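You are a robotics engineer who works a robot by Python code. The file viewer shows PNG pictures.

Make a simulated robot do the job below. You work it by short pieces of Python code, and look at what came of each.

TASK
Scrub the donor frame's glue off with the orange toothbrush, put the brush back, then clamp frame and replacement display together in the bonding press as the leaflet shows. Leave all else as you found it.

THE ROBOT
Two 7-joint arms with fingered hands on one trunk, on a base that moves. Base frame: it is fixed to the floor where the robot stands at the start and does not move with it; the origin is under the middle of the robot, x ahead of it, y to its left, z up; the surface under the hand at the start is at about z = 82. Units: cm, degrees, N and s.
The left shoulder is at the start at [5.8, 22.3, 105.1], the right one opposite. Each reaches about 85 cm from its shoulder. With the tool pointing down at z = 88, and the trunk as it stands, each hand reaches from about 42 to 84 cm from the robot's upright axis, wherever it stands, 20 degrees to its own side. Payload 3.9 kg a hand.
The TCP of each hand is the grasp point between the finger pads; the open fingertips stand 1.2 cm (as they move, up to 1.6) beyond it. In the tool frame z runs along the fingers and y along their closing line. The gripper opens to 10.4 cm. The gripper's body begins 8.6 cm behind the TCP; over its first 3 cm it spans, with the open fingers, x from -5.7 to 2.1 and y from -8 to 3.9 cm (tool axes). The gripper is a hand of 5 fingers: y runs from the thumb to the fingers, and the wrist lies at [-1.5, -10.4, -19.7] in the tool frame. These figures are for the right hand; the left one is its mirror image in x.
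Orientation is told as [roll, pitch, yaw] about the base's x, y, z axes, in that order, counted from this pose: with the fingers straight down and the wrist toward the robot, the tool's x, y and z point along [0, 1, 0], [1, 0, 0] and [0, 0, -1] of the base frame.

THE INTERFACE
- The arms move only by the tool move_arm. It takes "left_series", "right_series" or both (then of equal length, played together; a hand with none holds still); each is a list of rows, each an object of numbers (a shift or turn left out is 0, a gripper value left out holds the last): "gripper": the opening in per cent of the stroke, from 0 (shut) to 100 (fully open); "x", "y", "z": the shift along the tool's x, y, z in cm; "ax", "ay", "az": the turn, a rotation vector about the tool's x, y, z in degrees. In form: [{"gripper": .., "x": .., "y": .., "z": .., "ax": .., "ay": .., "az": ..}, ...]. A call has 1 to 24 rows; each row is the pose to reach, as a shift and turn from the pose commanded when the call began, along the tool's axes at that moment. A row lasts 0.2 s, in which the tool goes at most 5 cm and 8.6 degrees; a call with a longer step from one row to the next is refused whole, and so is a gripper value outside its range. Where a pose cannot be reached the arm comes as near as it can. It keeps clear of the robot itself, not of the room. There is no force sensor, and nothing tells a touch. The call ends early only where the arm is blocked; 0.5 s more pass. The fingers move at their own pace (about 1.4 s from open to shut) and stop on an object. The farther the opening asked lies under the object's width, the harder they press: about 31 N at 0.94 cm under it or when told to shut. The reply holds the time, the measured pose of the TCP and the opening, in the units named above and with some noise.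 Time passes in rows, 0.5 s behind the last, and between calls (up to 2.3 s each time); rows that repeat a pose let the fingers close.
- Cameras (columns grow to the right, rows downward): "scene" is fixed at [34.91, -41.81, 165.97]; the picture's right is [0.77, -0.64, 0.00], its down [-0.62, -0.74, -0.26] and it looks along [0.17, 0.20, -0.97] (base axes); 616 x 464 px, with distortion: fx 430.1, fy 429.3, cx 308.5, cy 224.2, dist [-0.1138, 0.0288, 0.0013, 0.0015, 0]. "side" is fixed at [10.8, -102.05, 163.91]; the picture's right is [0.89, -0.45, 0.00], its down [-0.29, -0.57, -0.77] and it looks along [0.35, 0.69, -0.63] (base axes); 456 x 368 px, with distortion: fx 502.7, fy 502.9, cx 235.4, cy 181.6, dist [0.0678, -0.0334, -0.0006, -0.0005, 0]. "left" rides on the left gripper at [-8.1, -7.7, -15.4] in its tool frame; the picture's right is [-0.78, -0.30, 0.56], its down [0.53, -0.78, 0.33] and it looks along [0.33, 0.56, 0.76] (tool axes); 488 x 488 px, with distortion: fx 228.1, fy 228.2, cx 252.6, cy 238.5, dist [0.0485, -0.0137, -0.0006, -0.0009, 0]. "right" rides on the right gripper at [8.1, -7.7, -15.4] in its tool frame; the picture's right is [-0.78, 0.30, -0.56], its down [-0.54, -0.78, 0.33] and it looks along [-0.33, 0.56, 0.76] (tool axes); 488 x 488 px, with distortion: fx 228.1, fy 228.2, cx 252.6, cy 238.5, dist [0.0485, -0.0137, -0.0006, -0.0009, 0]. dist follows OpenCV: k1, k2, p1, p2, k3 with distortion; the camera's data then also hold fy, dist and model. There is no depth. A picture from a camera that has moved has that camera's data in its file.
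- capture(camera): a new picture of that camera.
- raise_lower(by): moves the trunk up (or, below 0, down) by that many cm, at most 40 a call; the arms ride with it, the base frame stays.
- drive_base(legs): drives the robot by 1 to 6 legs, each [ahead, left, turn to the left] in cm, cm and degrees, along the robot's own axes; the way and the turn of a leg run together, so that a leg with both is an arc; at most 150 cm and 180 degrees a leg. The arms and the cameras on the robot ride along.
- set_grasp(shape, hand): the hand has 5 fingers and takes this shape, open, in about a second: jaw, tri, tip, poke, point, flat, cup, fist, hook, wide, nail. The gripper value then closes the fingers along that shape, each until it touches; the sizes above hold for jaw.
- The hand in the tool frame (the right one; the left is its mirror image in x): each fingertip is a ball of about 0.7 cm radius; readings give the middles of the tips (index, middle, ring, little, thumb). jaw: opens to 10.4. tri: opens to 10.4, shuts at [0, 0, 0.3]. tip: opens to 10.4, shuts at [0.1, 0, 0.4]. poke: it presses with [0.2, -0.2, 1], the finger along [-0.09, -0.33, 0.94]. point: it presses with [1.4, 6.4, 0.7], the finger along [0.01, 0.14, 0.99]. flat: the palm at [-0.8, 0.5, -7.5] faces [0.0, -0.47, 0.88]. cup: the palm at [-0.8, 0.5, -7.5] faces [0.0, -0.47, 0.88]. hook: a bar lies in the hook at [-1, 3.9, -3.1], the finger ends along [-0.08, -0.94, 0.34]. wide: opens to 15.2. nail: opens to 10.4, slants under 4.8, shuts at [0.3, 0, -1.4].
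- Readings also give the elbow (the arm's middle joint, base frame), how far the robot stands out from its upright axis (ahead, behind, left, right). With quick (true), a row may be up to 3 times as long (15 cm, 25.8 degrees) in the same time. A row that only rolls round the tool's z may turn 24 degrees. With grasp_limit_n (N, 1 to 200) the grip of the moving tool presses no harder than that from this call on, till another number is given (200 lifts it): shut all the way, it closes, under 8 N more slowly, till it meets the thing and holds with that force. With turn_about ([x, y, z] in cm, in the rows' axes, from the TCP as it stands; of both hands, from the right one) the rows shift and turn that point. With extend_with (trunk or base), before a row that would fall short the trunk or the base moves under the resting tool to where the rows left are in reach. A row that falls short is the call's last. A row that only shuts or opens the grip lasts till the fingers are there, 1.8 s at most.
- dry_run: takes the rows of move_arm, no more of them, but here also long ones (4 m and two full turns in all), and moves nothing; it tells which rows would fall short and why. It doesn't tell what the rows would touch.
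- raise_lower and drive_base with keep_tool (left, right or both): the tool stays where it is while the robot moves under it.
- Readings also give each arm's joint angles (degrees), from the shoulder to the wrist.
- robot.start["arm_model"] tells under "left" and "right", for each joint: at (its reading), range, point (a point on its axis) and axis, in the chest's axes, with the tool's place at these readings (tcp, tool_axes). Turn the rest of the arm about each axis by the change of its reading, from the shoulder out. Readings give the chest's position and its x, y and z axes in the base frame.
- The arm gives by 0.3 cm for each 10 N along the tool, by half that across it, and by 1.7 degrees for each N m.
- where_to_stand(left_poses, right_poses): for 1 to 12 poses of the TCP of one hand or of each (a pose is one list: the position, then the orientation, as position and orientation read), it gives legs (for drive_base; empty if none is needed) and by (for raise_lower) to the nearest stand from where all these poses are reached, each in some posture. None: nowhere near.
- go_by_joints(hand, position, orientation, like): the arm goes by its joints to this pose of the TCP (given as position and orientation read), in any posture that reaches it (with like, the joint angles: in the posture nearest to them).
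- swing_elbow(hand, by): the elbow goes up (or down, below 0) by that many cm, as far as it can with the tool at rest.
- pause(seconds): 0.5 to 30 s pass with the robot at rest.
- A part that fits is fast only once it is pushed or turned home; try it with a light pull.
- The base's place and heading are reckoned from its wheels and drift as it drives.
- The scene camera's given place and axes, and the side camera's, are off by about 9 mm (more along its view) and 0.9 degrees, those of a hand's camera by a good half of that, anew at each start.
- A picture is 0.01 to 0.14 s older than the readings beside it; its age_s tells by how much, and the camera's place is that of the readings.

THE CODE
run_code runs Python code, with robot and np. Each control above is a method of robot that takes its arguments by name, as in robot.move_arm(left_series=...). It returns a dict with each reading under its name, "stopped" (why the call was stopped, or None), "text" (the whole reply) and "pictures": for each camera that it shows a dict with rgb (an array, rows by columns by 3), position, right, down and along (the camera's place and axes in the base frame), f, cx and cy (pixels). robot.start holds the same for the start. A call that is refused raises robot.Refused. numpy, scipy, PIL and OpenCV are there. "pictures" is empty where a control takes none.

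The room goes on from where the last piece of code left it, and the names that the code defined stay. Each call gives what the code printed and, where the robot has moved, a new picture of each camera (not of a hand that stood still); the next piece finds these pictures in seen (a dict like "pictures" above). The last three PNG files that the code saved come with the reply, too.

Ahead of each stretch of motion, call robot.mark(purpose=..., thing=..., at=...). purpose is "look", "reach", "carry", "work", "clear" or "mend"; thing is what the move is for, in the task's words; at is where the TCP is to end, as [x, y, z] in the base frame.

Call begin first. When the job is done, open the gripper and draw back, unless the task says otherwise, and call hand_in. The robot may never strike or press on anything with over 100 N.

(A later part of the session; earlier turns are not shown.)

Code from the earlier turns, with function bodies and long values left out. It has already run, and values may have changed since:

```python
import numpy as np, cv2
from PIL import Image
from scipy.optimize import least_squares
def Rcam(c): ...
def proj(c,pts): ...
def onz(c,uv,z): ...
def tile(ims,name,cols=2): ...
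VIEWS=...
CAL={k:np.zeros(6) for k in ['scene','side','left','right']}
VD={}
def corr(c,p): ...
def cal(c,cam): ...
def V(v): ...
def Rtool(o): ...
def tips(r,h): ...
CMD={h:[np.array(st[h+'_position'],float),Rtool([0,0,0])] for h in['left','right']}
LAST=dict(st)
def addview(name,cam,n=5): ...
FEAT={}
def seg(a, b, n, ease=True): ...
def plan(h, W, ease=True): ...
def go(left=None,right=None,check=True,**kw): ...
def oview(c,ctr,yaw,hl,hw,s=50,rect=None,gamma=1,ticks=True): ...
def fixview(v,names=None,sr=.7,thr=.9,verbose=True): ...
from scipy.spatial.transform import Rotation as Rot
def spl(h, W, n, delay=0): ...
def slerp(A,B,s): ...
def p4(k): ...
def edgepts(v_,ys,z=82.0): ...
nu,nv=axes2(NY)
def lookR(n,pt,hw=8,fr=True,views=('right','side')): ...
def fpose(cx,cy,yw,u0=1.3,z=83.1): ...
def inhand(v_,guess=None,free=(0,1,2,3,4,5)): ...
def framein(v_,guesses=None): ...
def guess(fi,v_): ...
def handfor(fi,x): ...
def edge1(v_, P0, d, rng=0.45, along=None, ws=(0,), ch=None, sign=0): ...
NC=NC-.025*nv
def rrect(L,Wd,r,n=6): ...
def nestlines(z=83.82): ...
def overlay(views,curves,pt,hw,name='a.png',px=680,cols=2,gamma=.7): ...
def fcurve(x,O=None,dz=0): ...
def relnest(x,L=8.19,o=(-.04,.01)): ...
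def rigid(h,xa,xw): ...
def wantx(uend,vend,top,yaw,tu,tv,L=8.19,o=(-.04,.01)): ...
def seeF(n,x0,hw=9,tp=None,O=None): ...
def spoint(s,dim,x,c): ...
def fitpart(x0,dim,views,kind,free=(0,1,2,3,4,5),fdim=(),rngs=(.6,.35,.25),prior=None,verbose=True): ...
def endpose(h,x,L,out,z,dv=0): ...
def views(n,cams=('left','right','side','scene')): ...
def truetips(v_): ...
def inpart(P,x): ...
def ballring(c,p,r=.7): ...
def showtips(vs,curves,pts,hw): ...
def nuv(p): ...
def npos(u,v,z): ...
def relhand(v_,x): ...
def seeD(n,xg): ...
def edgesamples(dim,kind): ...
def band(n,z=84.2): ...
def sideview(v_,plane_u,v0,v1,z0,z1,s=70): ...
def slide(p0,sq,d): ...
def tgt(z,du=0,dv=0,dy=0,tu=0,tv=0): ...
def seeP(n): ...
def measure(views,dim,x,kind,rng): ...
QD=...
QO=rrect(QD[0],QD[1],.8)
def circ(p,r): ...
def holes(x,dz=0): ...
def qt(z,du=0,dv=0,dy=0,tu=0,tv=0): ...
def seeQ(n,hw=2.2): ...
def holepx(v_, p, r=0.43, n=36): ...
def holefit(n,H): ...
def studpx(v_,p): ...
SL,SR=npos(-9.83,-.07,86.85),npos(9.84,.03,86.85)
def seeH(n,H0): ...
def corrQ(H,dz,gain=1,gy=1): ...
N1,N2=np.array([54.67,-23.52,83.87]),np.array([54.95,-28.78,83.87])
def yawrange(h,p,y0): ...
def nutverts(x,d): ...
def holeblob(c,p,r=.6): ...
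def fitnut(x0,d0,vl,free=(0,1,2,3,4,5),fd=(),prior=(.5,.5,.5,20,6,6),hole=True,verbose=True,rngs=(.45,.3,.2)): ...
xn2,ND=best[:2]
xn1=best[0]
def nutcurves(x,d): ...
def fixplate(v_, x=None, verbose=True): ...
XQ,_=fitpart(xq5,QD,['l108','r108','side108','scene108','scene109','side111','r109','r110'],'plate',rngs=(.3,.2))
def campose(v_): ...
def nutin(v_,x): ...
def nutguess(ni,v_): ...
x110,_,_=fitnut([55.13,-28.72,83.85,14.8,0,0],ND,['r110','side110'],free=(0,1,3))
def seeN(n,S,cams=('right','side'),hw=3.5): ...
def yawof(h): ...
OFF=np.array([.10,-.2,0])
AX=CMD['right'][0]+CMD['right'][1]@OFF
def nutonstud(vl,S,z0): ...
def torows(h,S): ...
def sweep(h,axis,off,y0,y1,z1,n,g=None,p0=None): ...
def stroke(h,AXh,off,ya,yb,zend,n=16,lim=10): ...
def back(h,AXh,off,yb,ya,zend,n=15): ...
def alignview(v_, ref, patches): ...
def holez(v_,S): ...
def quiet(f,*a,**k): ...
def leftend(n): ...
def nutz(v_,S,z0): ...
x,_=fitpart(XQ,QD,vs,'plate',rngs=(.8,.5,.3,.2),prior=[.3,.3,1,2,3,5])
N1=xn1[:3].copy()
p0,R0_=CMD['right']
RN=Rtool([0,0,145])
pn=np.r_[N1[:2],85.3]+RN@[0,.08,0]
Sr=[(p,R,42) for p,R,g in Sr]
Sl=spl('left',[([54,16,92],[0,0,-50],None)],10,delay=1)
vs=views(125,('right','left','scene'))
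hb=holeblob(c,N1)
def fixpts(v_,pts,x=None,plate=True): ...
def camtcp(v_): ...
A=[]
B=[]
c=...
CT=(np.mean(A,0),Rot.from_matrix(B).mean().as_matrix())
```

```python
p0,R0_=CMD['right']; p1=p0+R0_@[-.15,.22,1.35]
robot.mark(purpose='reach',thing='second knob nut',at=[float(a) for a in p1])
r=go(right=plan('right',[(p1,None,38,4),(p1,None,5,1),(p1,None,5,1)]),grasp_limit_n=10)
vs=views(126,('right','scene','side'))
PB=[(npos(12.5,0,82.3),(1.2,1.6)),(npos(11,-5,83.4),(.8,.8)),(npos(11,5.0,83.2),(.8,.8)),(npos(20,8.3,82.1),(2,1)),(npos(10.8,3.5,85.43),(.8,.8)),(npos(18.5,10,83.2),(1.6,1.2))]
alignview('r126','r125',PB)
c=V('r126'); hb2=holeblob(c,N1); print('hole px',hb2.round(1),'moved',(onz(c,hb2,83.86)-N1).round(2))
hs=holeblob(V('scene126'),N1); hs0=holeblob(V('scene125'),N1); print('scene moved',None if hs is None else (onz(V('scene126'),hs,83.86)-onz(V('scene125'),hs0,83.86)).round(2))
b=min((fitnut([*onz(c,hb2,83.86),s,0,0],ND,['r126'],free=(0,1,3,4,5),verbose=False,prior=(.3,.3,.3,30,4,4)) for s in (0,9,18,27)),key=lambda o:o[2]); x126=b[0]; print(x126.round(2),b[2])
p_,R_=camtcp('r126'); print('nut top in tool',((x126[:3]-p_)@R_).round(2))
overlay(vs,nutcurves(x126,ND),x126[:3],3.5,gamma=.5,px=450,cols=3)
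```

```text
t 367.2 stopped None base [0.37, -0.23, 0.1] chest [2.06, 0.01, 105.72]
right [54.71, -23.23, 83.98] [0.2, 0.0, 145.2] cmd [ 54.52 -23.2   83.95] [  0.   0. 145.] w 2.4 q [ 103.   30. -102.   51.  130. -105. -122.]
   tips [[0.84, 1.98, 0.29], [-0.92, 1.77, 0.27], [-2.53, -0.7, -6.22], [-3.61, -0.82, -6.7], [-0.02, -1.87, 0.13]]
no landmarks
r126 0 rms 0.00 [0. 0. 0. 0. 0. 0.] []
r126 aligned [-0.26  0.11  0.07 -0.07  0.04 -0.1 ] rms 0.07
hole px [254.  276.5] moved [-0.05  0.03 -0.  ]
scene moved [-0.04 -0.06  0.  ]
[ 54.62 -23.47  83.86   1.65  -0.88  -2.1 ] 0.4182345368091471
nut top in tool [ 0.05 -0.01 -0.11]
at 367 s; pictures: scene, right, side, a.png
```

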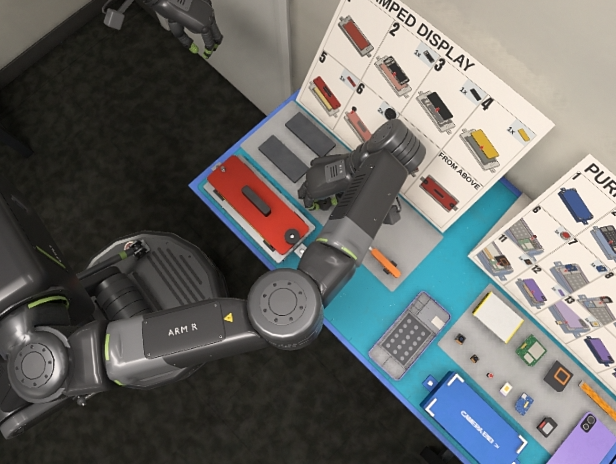

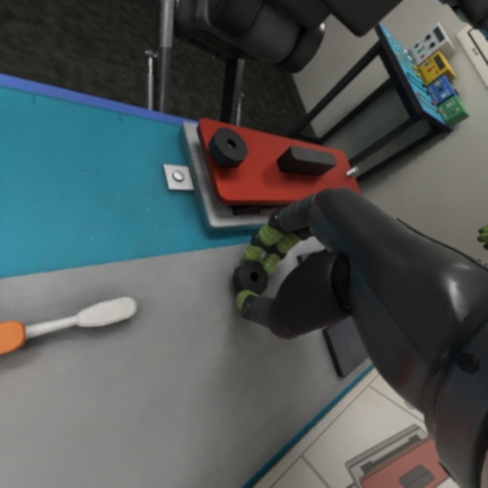

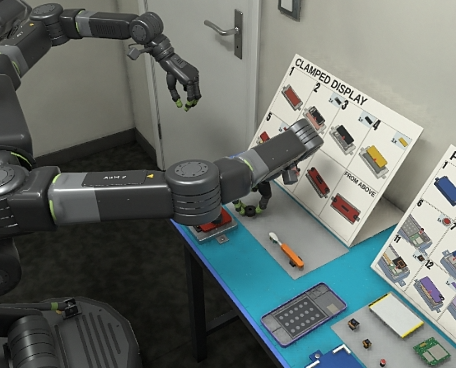

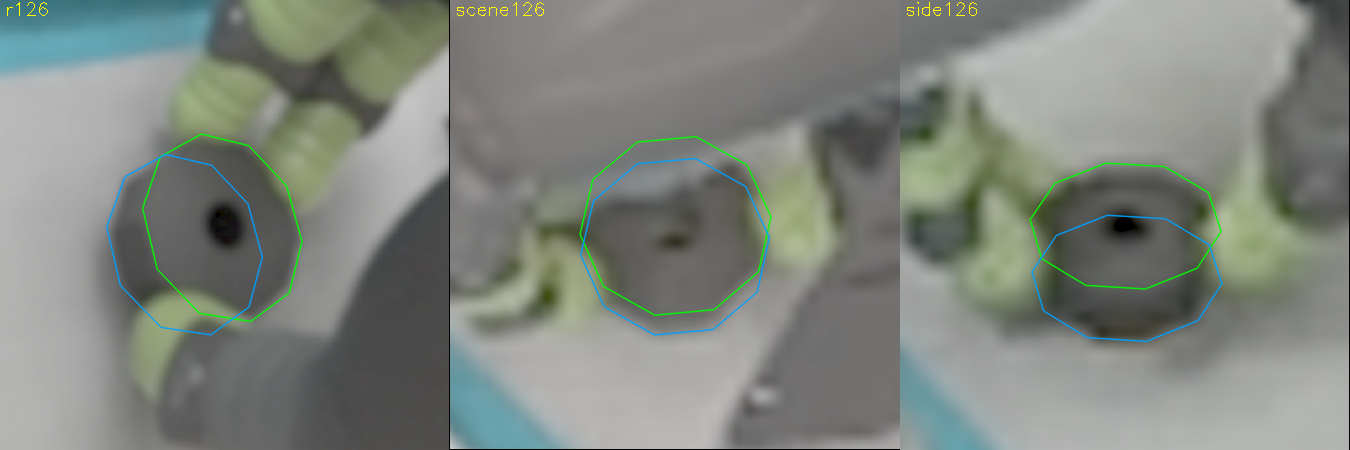

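```python
x126[4:]=0; ni=nutin('r126',x126)
RS=Rtool([0,0,150]); pT=SL+[-.05,.1,2.5]; p0=CMD['right'][0]
robot.mark(purpose='carry',thing='second knob nut',at=[float(a) for a in pT])
r=go(right=spl('right',[(p0+[0,.3,3.2],None,None),(.5*p0+.5*pT+[1.5,.5,3.9],slerp(RN,RS,.5),None),(pT+[.8,-.6,1.1],RS,None),(pT,RS,None)],15))
vs=views(127)
fixpts('r127',[])
xg=nutguess(ni,'r127'); hb=holeblob(V('r127'),xg[:3]); print('from camera, off stud',(nuv(xg)-nuv(SL)).round(2),xg[3:].round(1),'hole px',hb.round(1))
cur=nutcurves(xg,ND)+[(circ(xg[:3],.39),(0,255,0)),(circ(SL,.36),(255,255,0)),(circ(SL-[0,0,1.41],.43),(255,255,0)),(fcurve(XQ,QO),(0,255,255))]
overlay(vs,cur,SL+[0,0,.5],4.5,gamma=.5)
```

```text
t 370.7 stopped None base [0.36, -0.23, 0.1] chest [1.9, 0.05, 105.93]
right [42.84, -5.73, 89.34] [0.3, 0.0, 149.9] cmd [42.8  -5.79 89.35] [  0.   0. 150.] w 2.3 q [ 111.   26. -100.   86.  138.  -87.  -92.]
   tips [[0.84, 1.98, 0.29], [-0.92, 1.77, 0.27], [-2.56, -0.38, -6.64], [-3.7, -0.59, -7.06], [-0.02, -1.91, 0.24]]
l127 5 rms 0.26 [ 0.01  0.02  0.06  0.03 -0.08  0.07] ['trayNL', 'L6', 'Lp3', 'L5', 'Lp7']
r127 2 rms 0.03 [-0.25 -0.02  0.   -0.01  0.06 -0.01] ['tabC', 'trayNL']
r127 11 [-0.37 -0.06  0.64 -0.13  0.02  0.24] cam shift [-0.3   0.05 -0.67]
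from camera, off stud [-0.29 -0.36  1.97] [ 6.7  0.  -0.3] hole px [253.8 276.6]
at 371 s; pictures: scene, right, side, a.png
```

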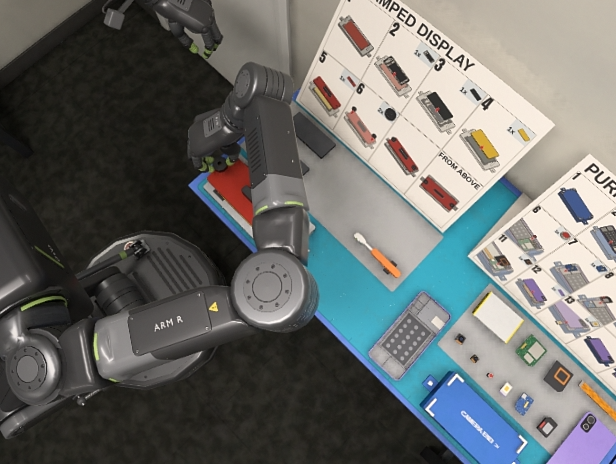

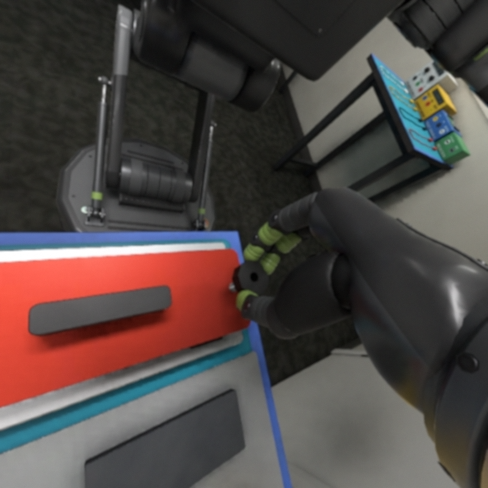

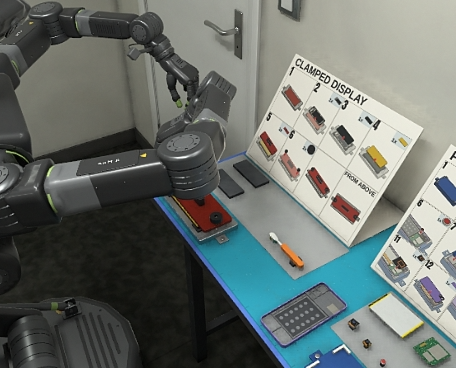

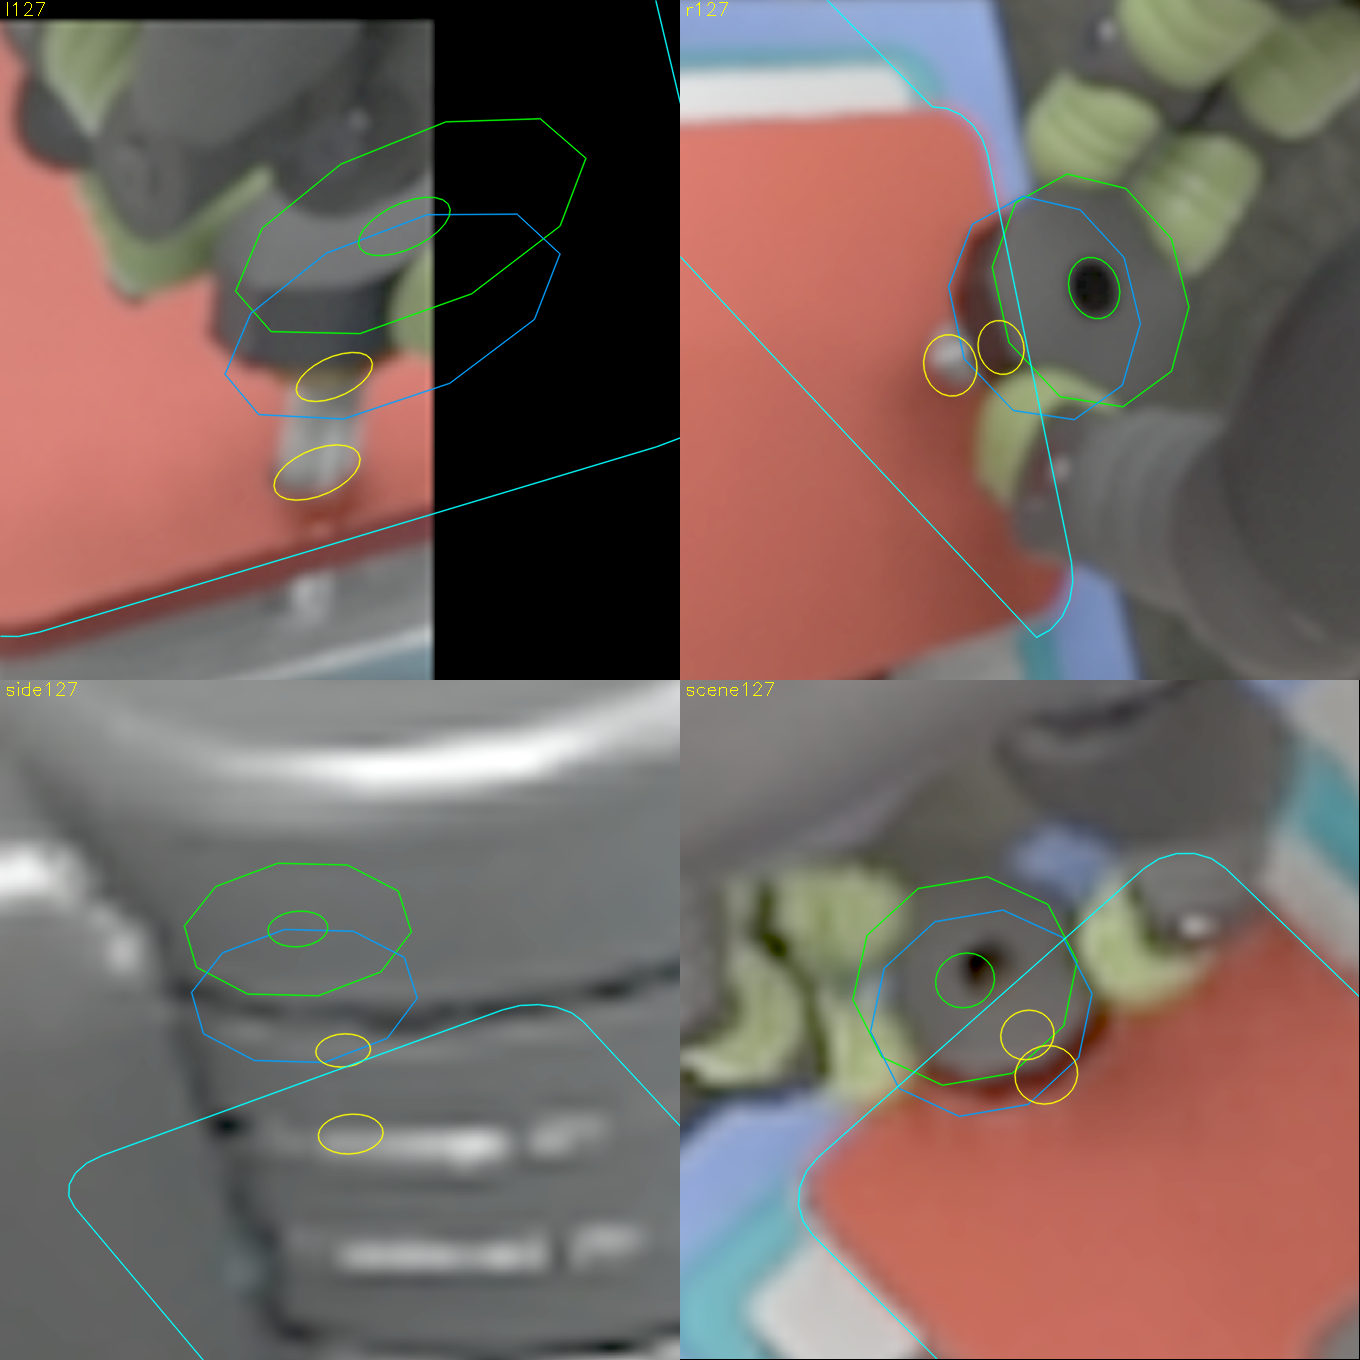

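```python
VD.pop('r127'); fixview('r127')
xg=nutguess(ni,'r127'); print('right, landmarks only',(nuv(xg)-nuv(SL)).round(2))
hs=holeblob(V('scene127'),xg[:3],.55); 
for z in (89.1,89.3,89.5): print(z,'scene',(nuv(onz(V('scene127'),hs,z))-nuv(SL)).round(2),'right',(nuv(onz(V('r127'),hb,z))-nuv(SL)).round(2))
x,_,_=fitnut(xg,ND*[.97,1],['l127'],free=(0,1,2),hole=False,prior=(.3,.3,.1,5,5,5)); print('left only',(nuv(x)-nuv(SL)).round(2))
cur=nutcurves(xg,ND*[.97,1])+[(circ(xg[:3],.39),(0,255,0)),(circ(SL,.36),(255,255,0)),(circ(SL-[0,0,1.41],.43),(255,255,0)),(fcurve(XQ,QO)[[0,1,2,3,4,5,6]],(0,255,255))]
overlay(['l127','r127','scene127'],cur,SL+[0,0,.5],3.2,gamma=.6,px=520,cols=3)
im=oview(V('r127'),npos(-5,2,85.43),5.4,9,8,50,gamma=.8); 
cv2.rectangle(im,(int((9+5-11.08)*50),int((8+2-3.83)*50)),(899,int((8+2+3.78)*50)),(0,255,255),1); Image.fromarray(im).save('b.png')
```

```text
r127 2 rms 0.03 [-0.25 -0.02  0.   -0.01  0.06 -0.01] ['tabC', 'trayNL']
right, landmarks only [ 0.02 -0.1   2.48]
89.1 scene [-0.15 -0.06  2.25] right [-0.13 -0.12  2.25]
89.3 scene [-0.06 -0.09  2.45] right [ 0.01 -0.09  2.45]
89.5 scene [ 0.03 -0.12  2.65] right [ 0.16 -0.07  2.65]
nut [42.67 -5.62 89.34  6.5  -0.12 -0.22] [1.45 1.1 ] n 11 0 cost 22.3
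left only [-0.29 -0.15  2.49]
at 371 s; pictures: a.png, b.png
```

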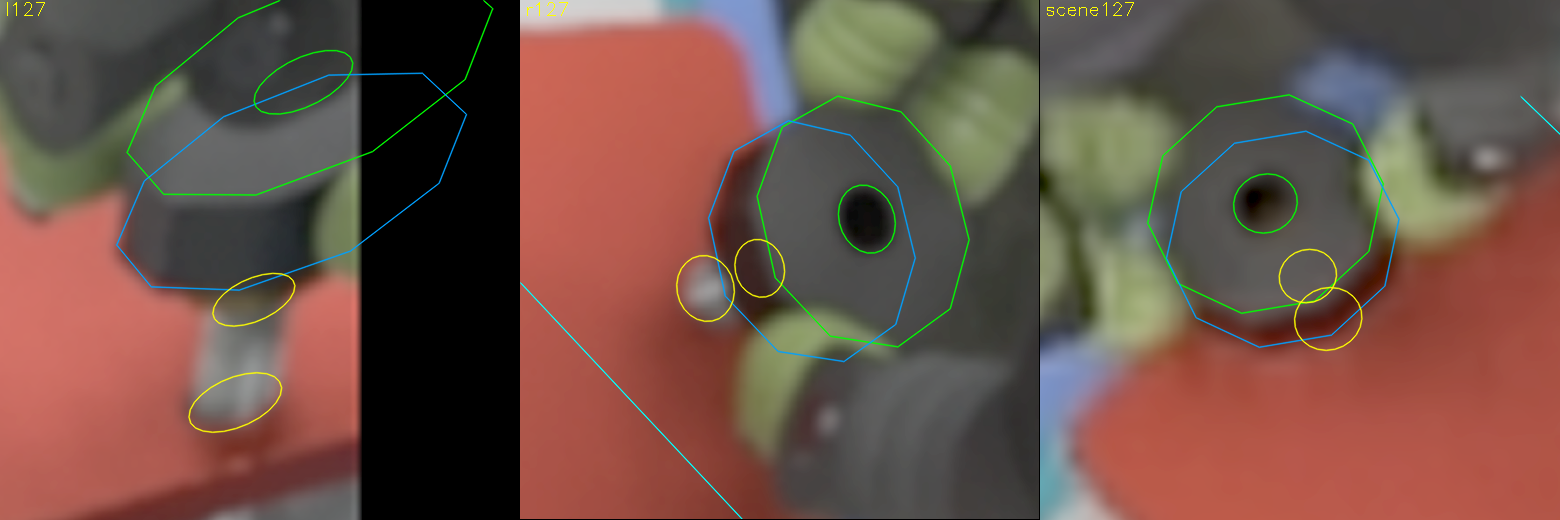

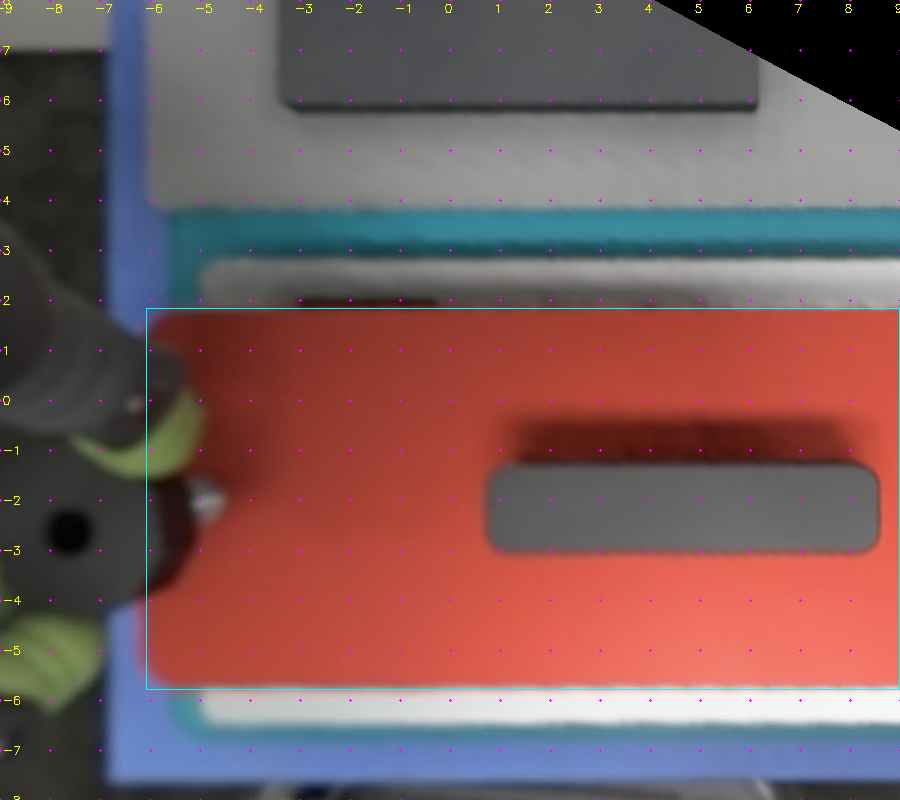

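```python
p0=CMD['right'][0]; p1=p0+.11*nv+[0,0,-.4]; p2=p1+[0,0,-.8]
robot.mark(purpose='carry',thing='second knob nut',at=[float(a) for a in p2])
r=go(right=spl('right',[(p1,None,None),(p2,None,None)],7))
def seeL(n):
    vs=views(n,('left','right','scene')); xg=nutguess(ni,f'r{n}'); hb=holeblob(V(f'r{n}'),xg[:3]); print('from camera, off stud',(nuv(xg)-nuv(SL)).round(2),xg[3:].round(1),'hole px',hb.round(1))
    cur=nutcurves(xg,ND*[.97,1])+[(circ(xg[:3],.39),(0,255,0)),(circ(SL,.36),(255,255,0)),(circ(SL-[0,0,1.41],.43),(255,255,0))]
    overlay(vs,cur,SL+[0,0,.3],3.2,gamma=.6,px=450,cols=3); a=np.array(Image.open('a.png')); overlay(vs,[],SL+[0,0,.3],3.2,gamma=.55,px=450,cols=3); Image.fromarray(np.vstack([a,np.array(Image.open('a.png'))])).save('a.png'); return xg
xg=seeL(128)
```

```text
t 372.3 stopped None base [0.37, -0.23, 0.1] chest [1.89, 0.05, 105.93]
right [43.0, -5.8, 88.2] [0.2, 0.0, 149.8] cmd [42.91 -5.78 88.15] [  0.   0. 150.] w 2.31 q [ 109.   26. -100.   86.  136.  -86.  -93.]
   tips [[0.83, 1.92, 0.43], [-0.92, 1.77, 0.27], [-2.56, -0.38, -6.64], [-3.7, -0.59, -7.06], [0.11, -1.89, 0.36]]
l128 5 rms 0.30 [ 0.02  0.02  0.07  0.04 -0.01 -0.01] ['trayNL', 'L6', 'Lp3', 'L5', 'Lp7']
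r128 2 rms 0.08 [-0.27 -0.11 -0.07 -0.04  0.06 -0.01] ['tabC', 'trayNL']
from camera, off stud [ 0.07 -0.01  1.32] [ 6.4 -0.  -0.3] hole px [253.5 276.6]
at 372 s; pictures: scene, right, side, a.png
```

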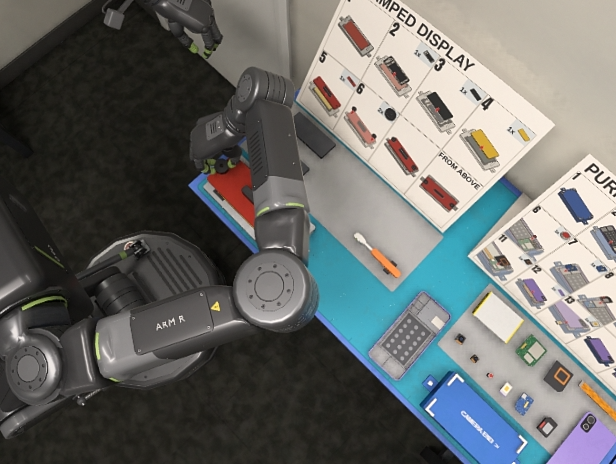

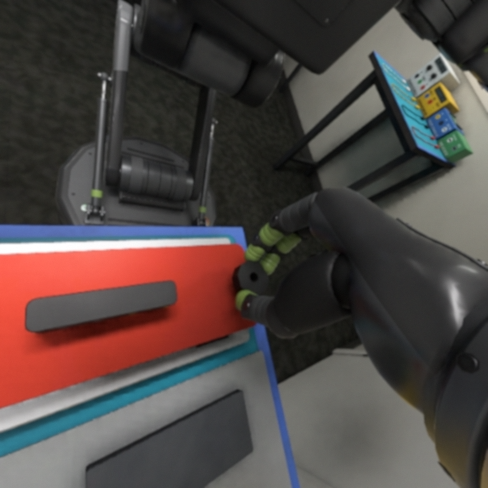

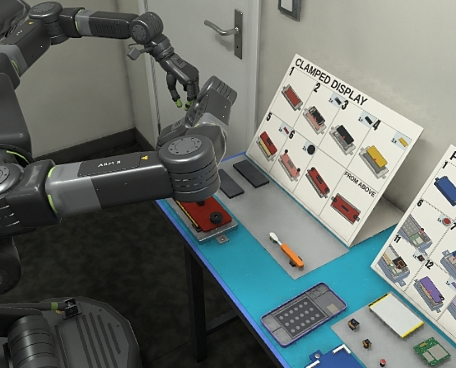

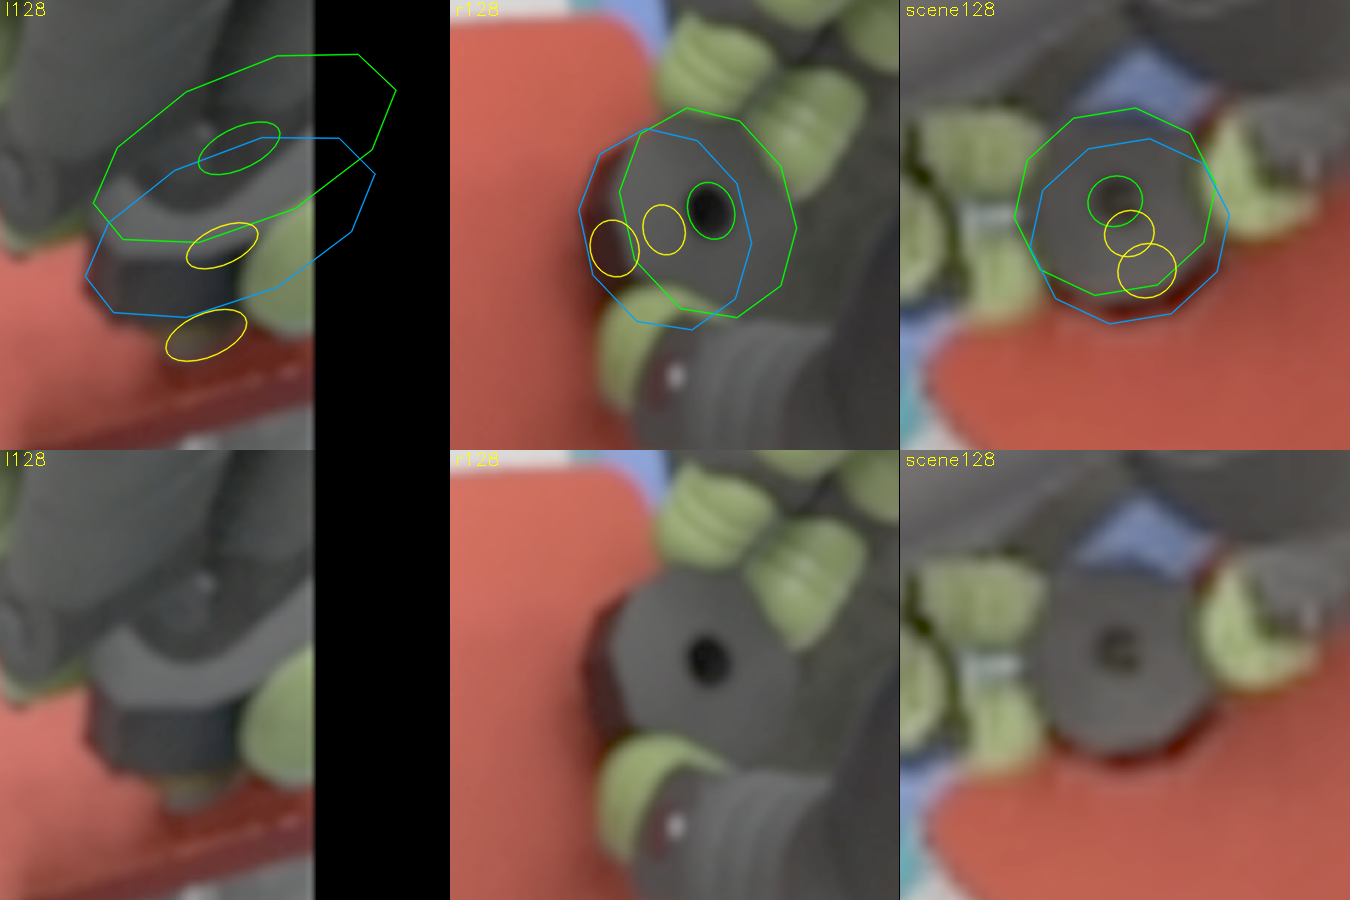

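```python
AXL=npos(-9.87,-.04,87.5); O2=OFF*.5
p0,R0_=CMD['right']; p1=p0+[0,0,-.5]
robot.mark(purpose='work',thing='second knob nut',at=[float(AXL[0]),float(AXL[1]),87.5])
S=seg((p0,R0_,5),(p1,R0_,5),3,True)+sweep('right',AXL,O2,150,-120,87.42,16,g=5,p0=p1)
r=go(right=S,grasp_limit_n=10)
if r and not r['stopped']:
    addview('r129a','right',4); addview('l129a','left',4)
    r=back('right',AXL,O2,-120,150,87.75)
    vs=views(129,('left','right','scene'))
    print('top',np.round(nutz('r129',SL,87.8),2),np.round(holez('r129',SL),2),'left cam',np.round(nutz('l129',SL,87.8),2))
    hs=holeblob(V('scene129'),SL+[0,0,.95],.55); print('scene',None if hs is None else (nuv(onz(V('scene129'),hs,87.8))-nuv(SL)).round(2))
    overlay(vs,[(circ(SL,.36),(255,255,0))],SL+[0,0,.3],4,gamma=.6,px=450,cols=3)
```

```text
t 377.1 stopped None base [0.37, -0.23, 0.1] chest [1.86, 0.14, 105.73]
right [42.78, -5.65, 87.58] [0.0, 0.0, -119.9] cmd [42.78 -5.91 87.42] [   0.    0. -120.] w 2.5 q [ 142.  -12. -144.   87.  149.  -87.  172.]
   tips [[0.85, 1.81, 0.32], [-0.92, 1.77, 0.27], [-2.56, -0.38, -6.64], [-3.7, -0.59, -7.06], [-0.06, -2.07, 0.23]]
t 382.3 stopped None base [0.36, -0.24, 0.1] chest [2.11, 0.06, 105.59]
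right [42.79, -5.64, 87.68] [-0.2, -0.3, 149.8] cmd [42.81 -5.76 87.75] [  0.   0. 150.] w 4.7 q [104.  26. -91.  87. 131. -90. -89.]
   tips [[0.8, 2.9, 0.45], [-0.93, 3.04, 0.38], [-2.52, -0.73, -5.47], [-3.77, -0.78, -6.2], [0.02, -3.1, 0.24]]
l129 4 rms 0.42 [-0.03  0.01  0.16  0.02 -0.01  0.01] ['L6', 'Lp3', 'L5', 'Lp7']
r129 2 rms 0.12 [-0.29 -0.1   0.07 -0.04  0.09  0.04] ['tabC', 'trayNL']
top [ 0.89 28.42  0.53] [ 0.89 -0.04] left cam [0.58 5.39 2.97]
scene [-0.1   0.1   0.95]
at 382 s; pictures: scene, right, side, a.png
```

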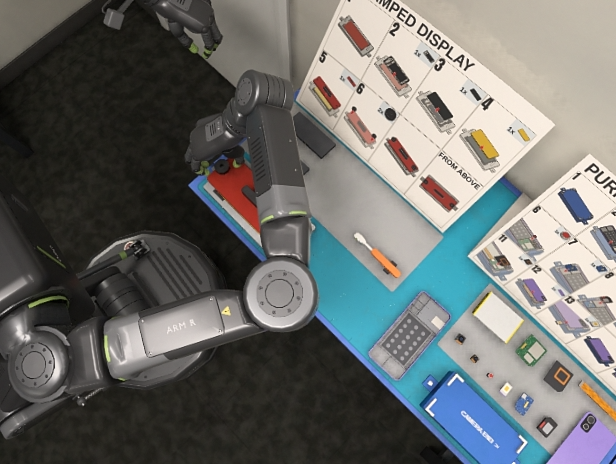

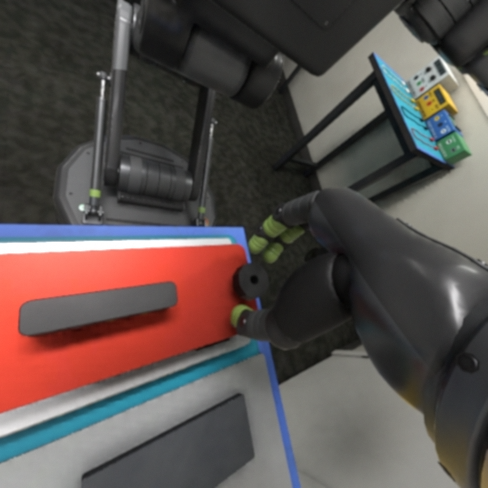

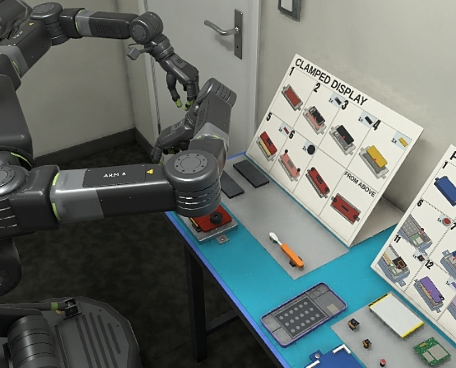

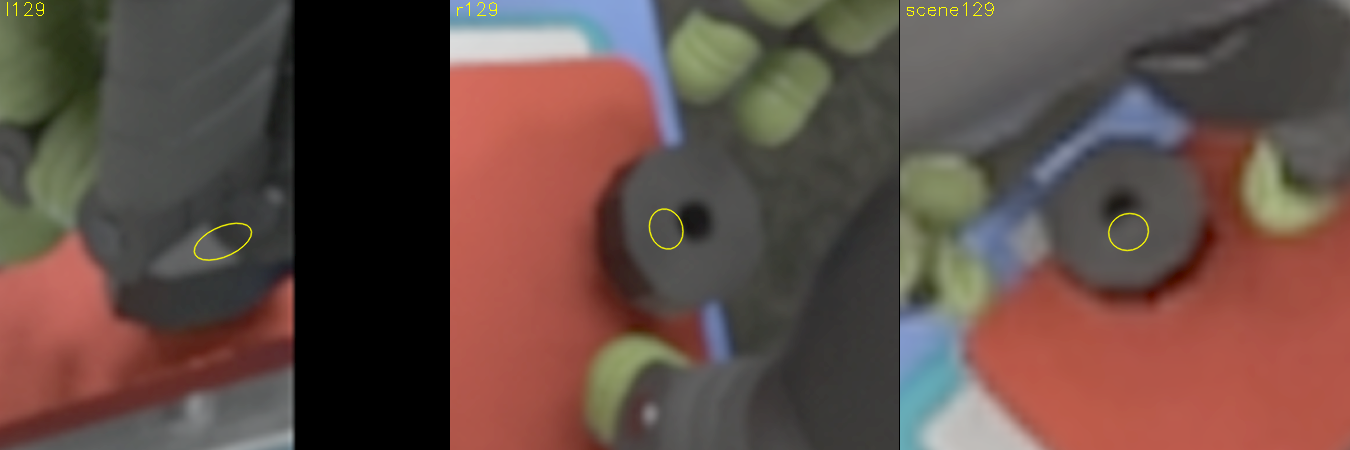

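```python
PL=[(npos(-10.3,-4.2,84.4),(1.3,1.3)),(npos(-3.3,0,87.53),(1.0,1.2)),(npos(3.3,0,87.53),(1.0,1.2)),(npos(-9.5,8.8,82.85),(1.0,1.0)),(npos(-9.5,13.2,82.85),(1.0,1.0)),(npos(-13.3,-7.2,82.0),(1.2,1.2)),(npos(1.3,8.8,82.85),(1,1)),(npos(-12.8,7,82.1),(1.2,1.2))]
nview=130; histL=[(.89,28.4)]; vlist=['r129']
for k in range(4):
    ztop=.92-.09*k
    robot.mark(purpose='work',thing='second knob nut',at=[float(AXL[0]),float(AXL[1]),float(86.4+ztop)])
    r=quiet(stroke,'right',AXL,O2,150,-120,86.42+ztop)
    if r is None or r['stopped']: print('stop',r and r['text']); break
    a=(r['right_position'][2],r['right_orientation'][2],r['right_width'])
    r=quiet(back,'right',AXL,O2,-120,150,86.68+ztop)
    if r is None or r['stopped']: print('stop',r and r['text']); break
    v=f'r{nview}'; addview(v,'right',6); addview(f'scene{nview}','scene',6); quiet(alignview,v,'r129',PL); hz,sp,cst=nutz(v,SL,86.72+ztop); vlist.append(v)
    st=(histL[-1][1]-sp)%36; print(v,'top %.3f'%hz,'hole %.3f'%holez(v,SL)[0],'spin step %.0f'%st,'cost %.2f'%cst,a); histL.append((hz,sp)); nview+=1
    if hz<.5: break
tile([oview(V(v),SL+[0,0,.6],5.4,2.6,2.6,52,gamma=.5) for v in vlist],'a.png',5)
```

```text
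r130 top 0.803 hole 0.862 spin step 13 cost 0.90 (87.51, -120.3, 2.32)
r131 top 0.704 hole 0.806 spin step 17 cost 0.66 (87.45, -120.3, 2.28)
r132 top 0.616 hole 0.770 spin step 18 cost 0.86 (87.24, -120.0, 2.29)
r133 top 0.613 hole 0.832 spin step 1 cost 1.80 (87.25, -120.5, 2.46)
at 422 s; pictures: scene, right, side, a.png
```

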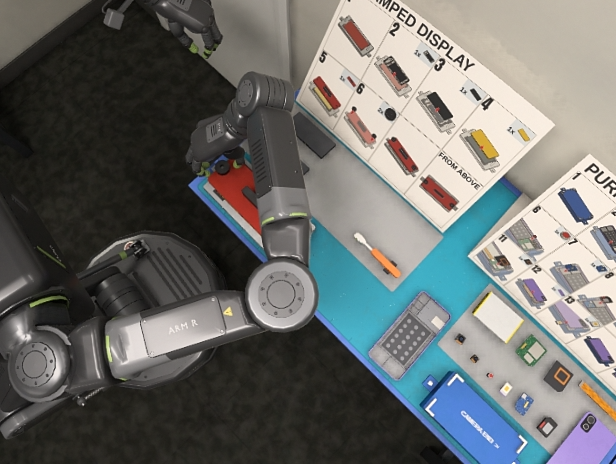

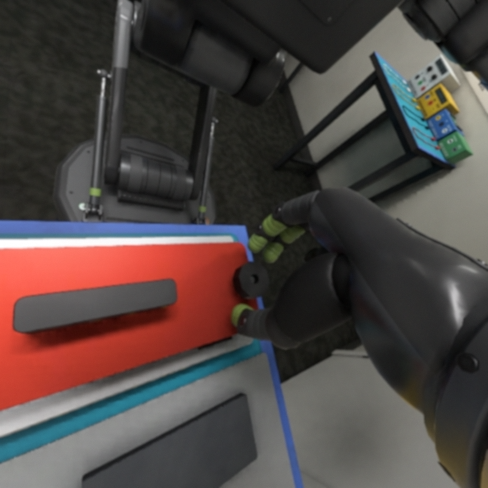

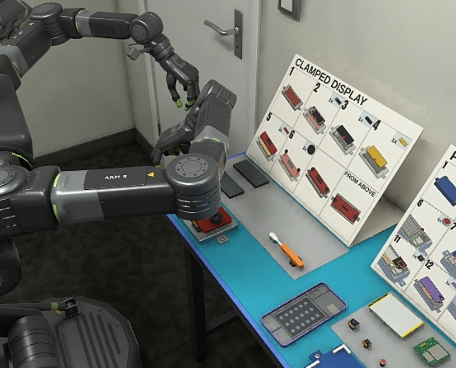

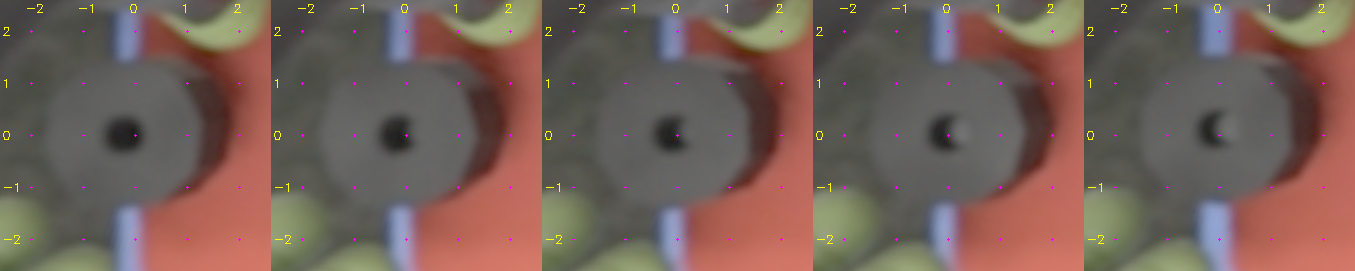

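```python
from PIL import Image
ims={}
for cam in ('right','left','scene','side'):
    r=robot.capture(camera=cam); ims[cam]=r['pictures'][cam]['rgb']
Image.fromarray(ims['right']).resize((976,976),Image.LANCZOS).save('a.png')
Image.fromarray(ims['left']).resize((976,976),Image.LANCZOS).save('b.png')
Image.fromarray(ims['scene']).resize((1232,928),Image.LANCZOS).save('c.png')
```

```text
at 422 s; pictures: a.png, b.png, c.png
```

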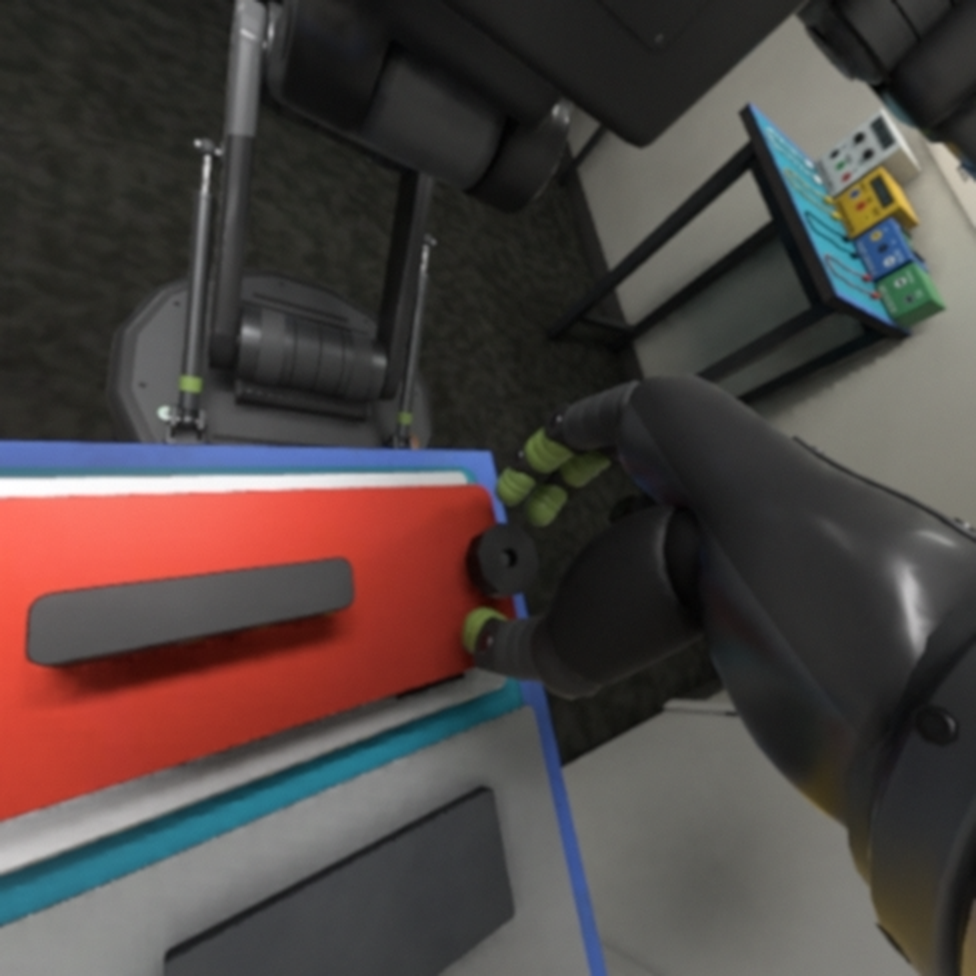

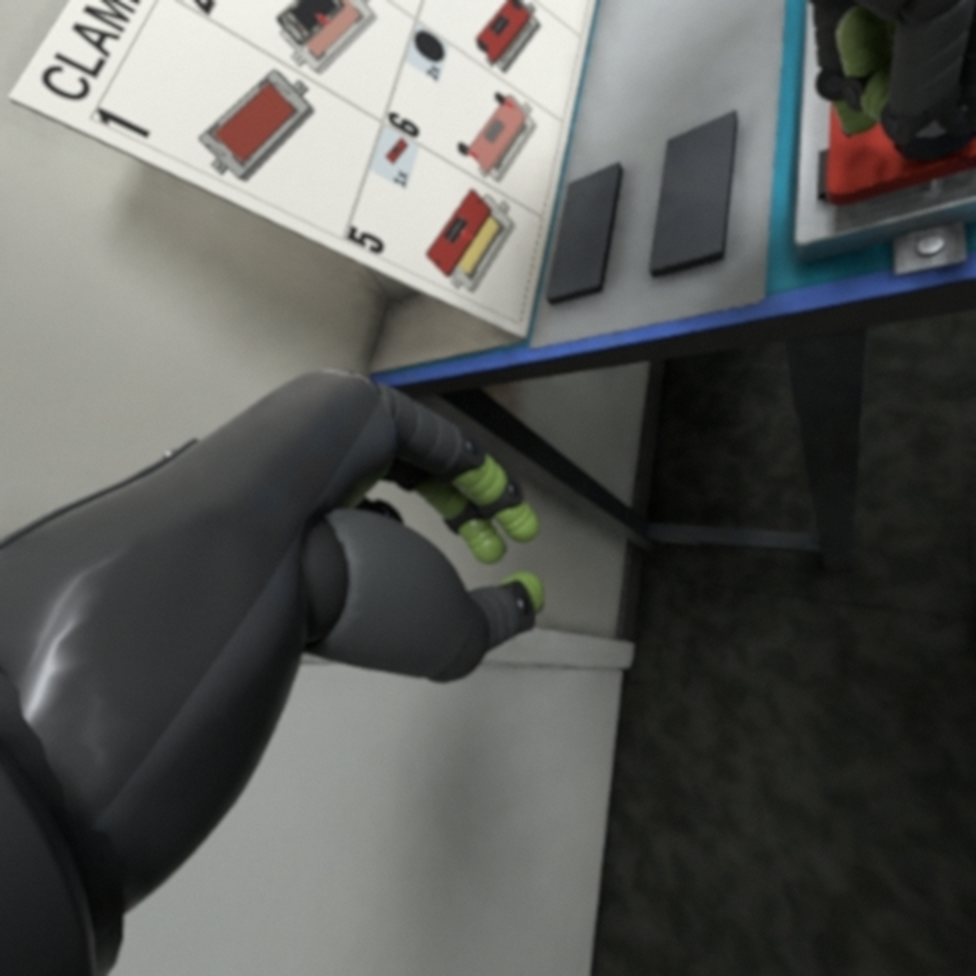

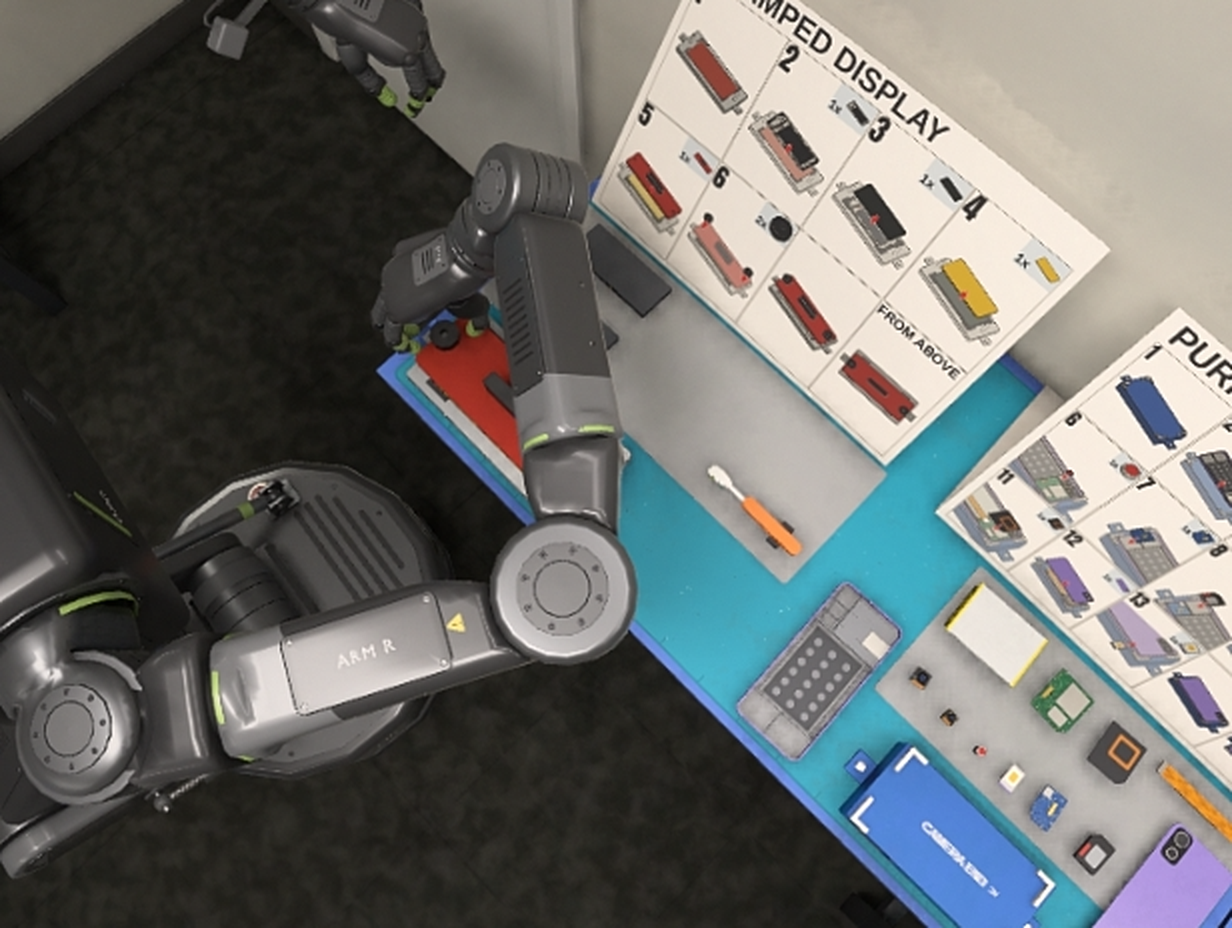

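```python
addview('r134','right',10); alignview('r134','r129',PL); print(nutz('r134',SL,87.45))
for k in ('r129','r130','r131','r132','r133'):
    if k in VIEWS: print(k, VIEWS[k]['rd']['right_position'], VIEWS[k]['rd']['right_orientation'], VD.get(k).round(2))
overlay(['r130','r131','r132','r134'],[],SL+np.array([0,0,0]),3.0,name='a.png',px=600,gamma=.5)
print(PL); print(ND)
```

```text
r134 aligned [-0.07  0.02  0.03 -0.3   0.7  -0.3 ] rms 0.11
(np.float64(0.5930522954164985), np.float64(15.246084570343786), np.float64(1.934965321419591))
r129 [42.79, -5.64, 87.68] [-0.2, -0.3, 149.8] [-0.29 -0.1   0.07 -0.04  0.09  0.04]
r130 [42.87, -5.7, 87.56] [0.0, -0.1, 149.8] [-0.35 -0.15 -0.07 -0.05  0.07  0.04]
r131 [42.86, -5.68, 87.52] [0.0, -0.1, 149.9] [-0.28 -0.02  0.05 -0.09 -0.05 -0.08]
r132 [42.75, -5.69, 87.41] [0.0, -0.1, 149.9] [-0.22  0.05  0.02 -0.16  0.07  0.  ]
r133 [42.73, -5.63, 87.29] [-0.1, -0.1, 150.0] [-0.07  0.02  0.03 -0.31  0.69 -0.3 ]
[(array([38.69443507, -5.81331939, 84.4       ]), (1.3, 1.3)), (array([ 43.53455352, -12.38699822,  87.53      ]), (1.0, 1.2)), (array([ 44.15566838, -18.95770719,  87.53      ]), (1.0, 1.2)), (array([51.71202726, -5.38636089, 82.85      ]), (1.0, 1.0)), (array([56.09249991, -4.97228431, 82.85      ]), (1.0, 1.0)), (array([35.42542424, -3.10895843, 82.        ]), (1.2, 1.2)), (array([ 52.72839705, -16.1384301 ,  82.85      ]), (1, 1)), (array([49.60945829, -2.27040137, 82.1       ]), (1.2, 1.2))]
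[1.49331693 1.09824295]
at 422 s; pictures: a.png
```

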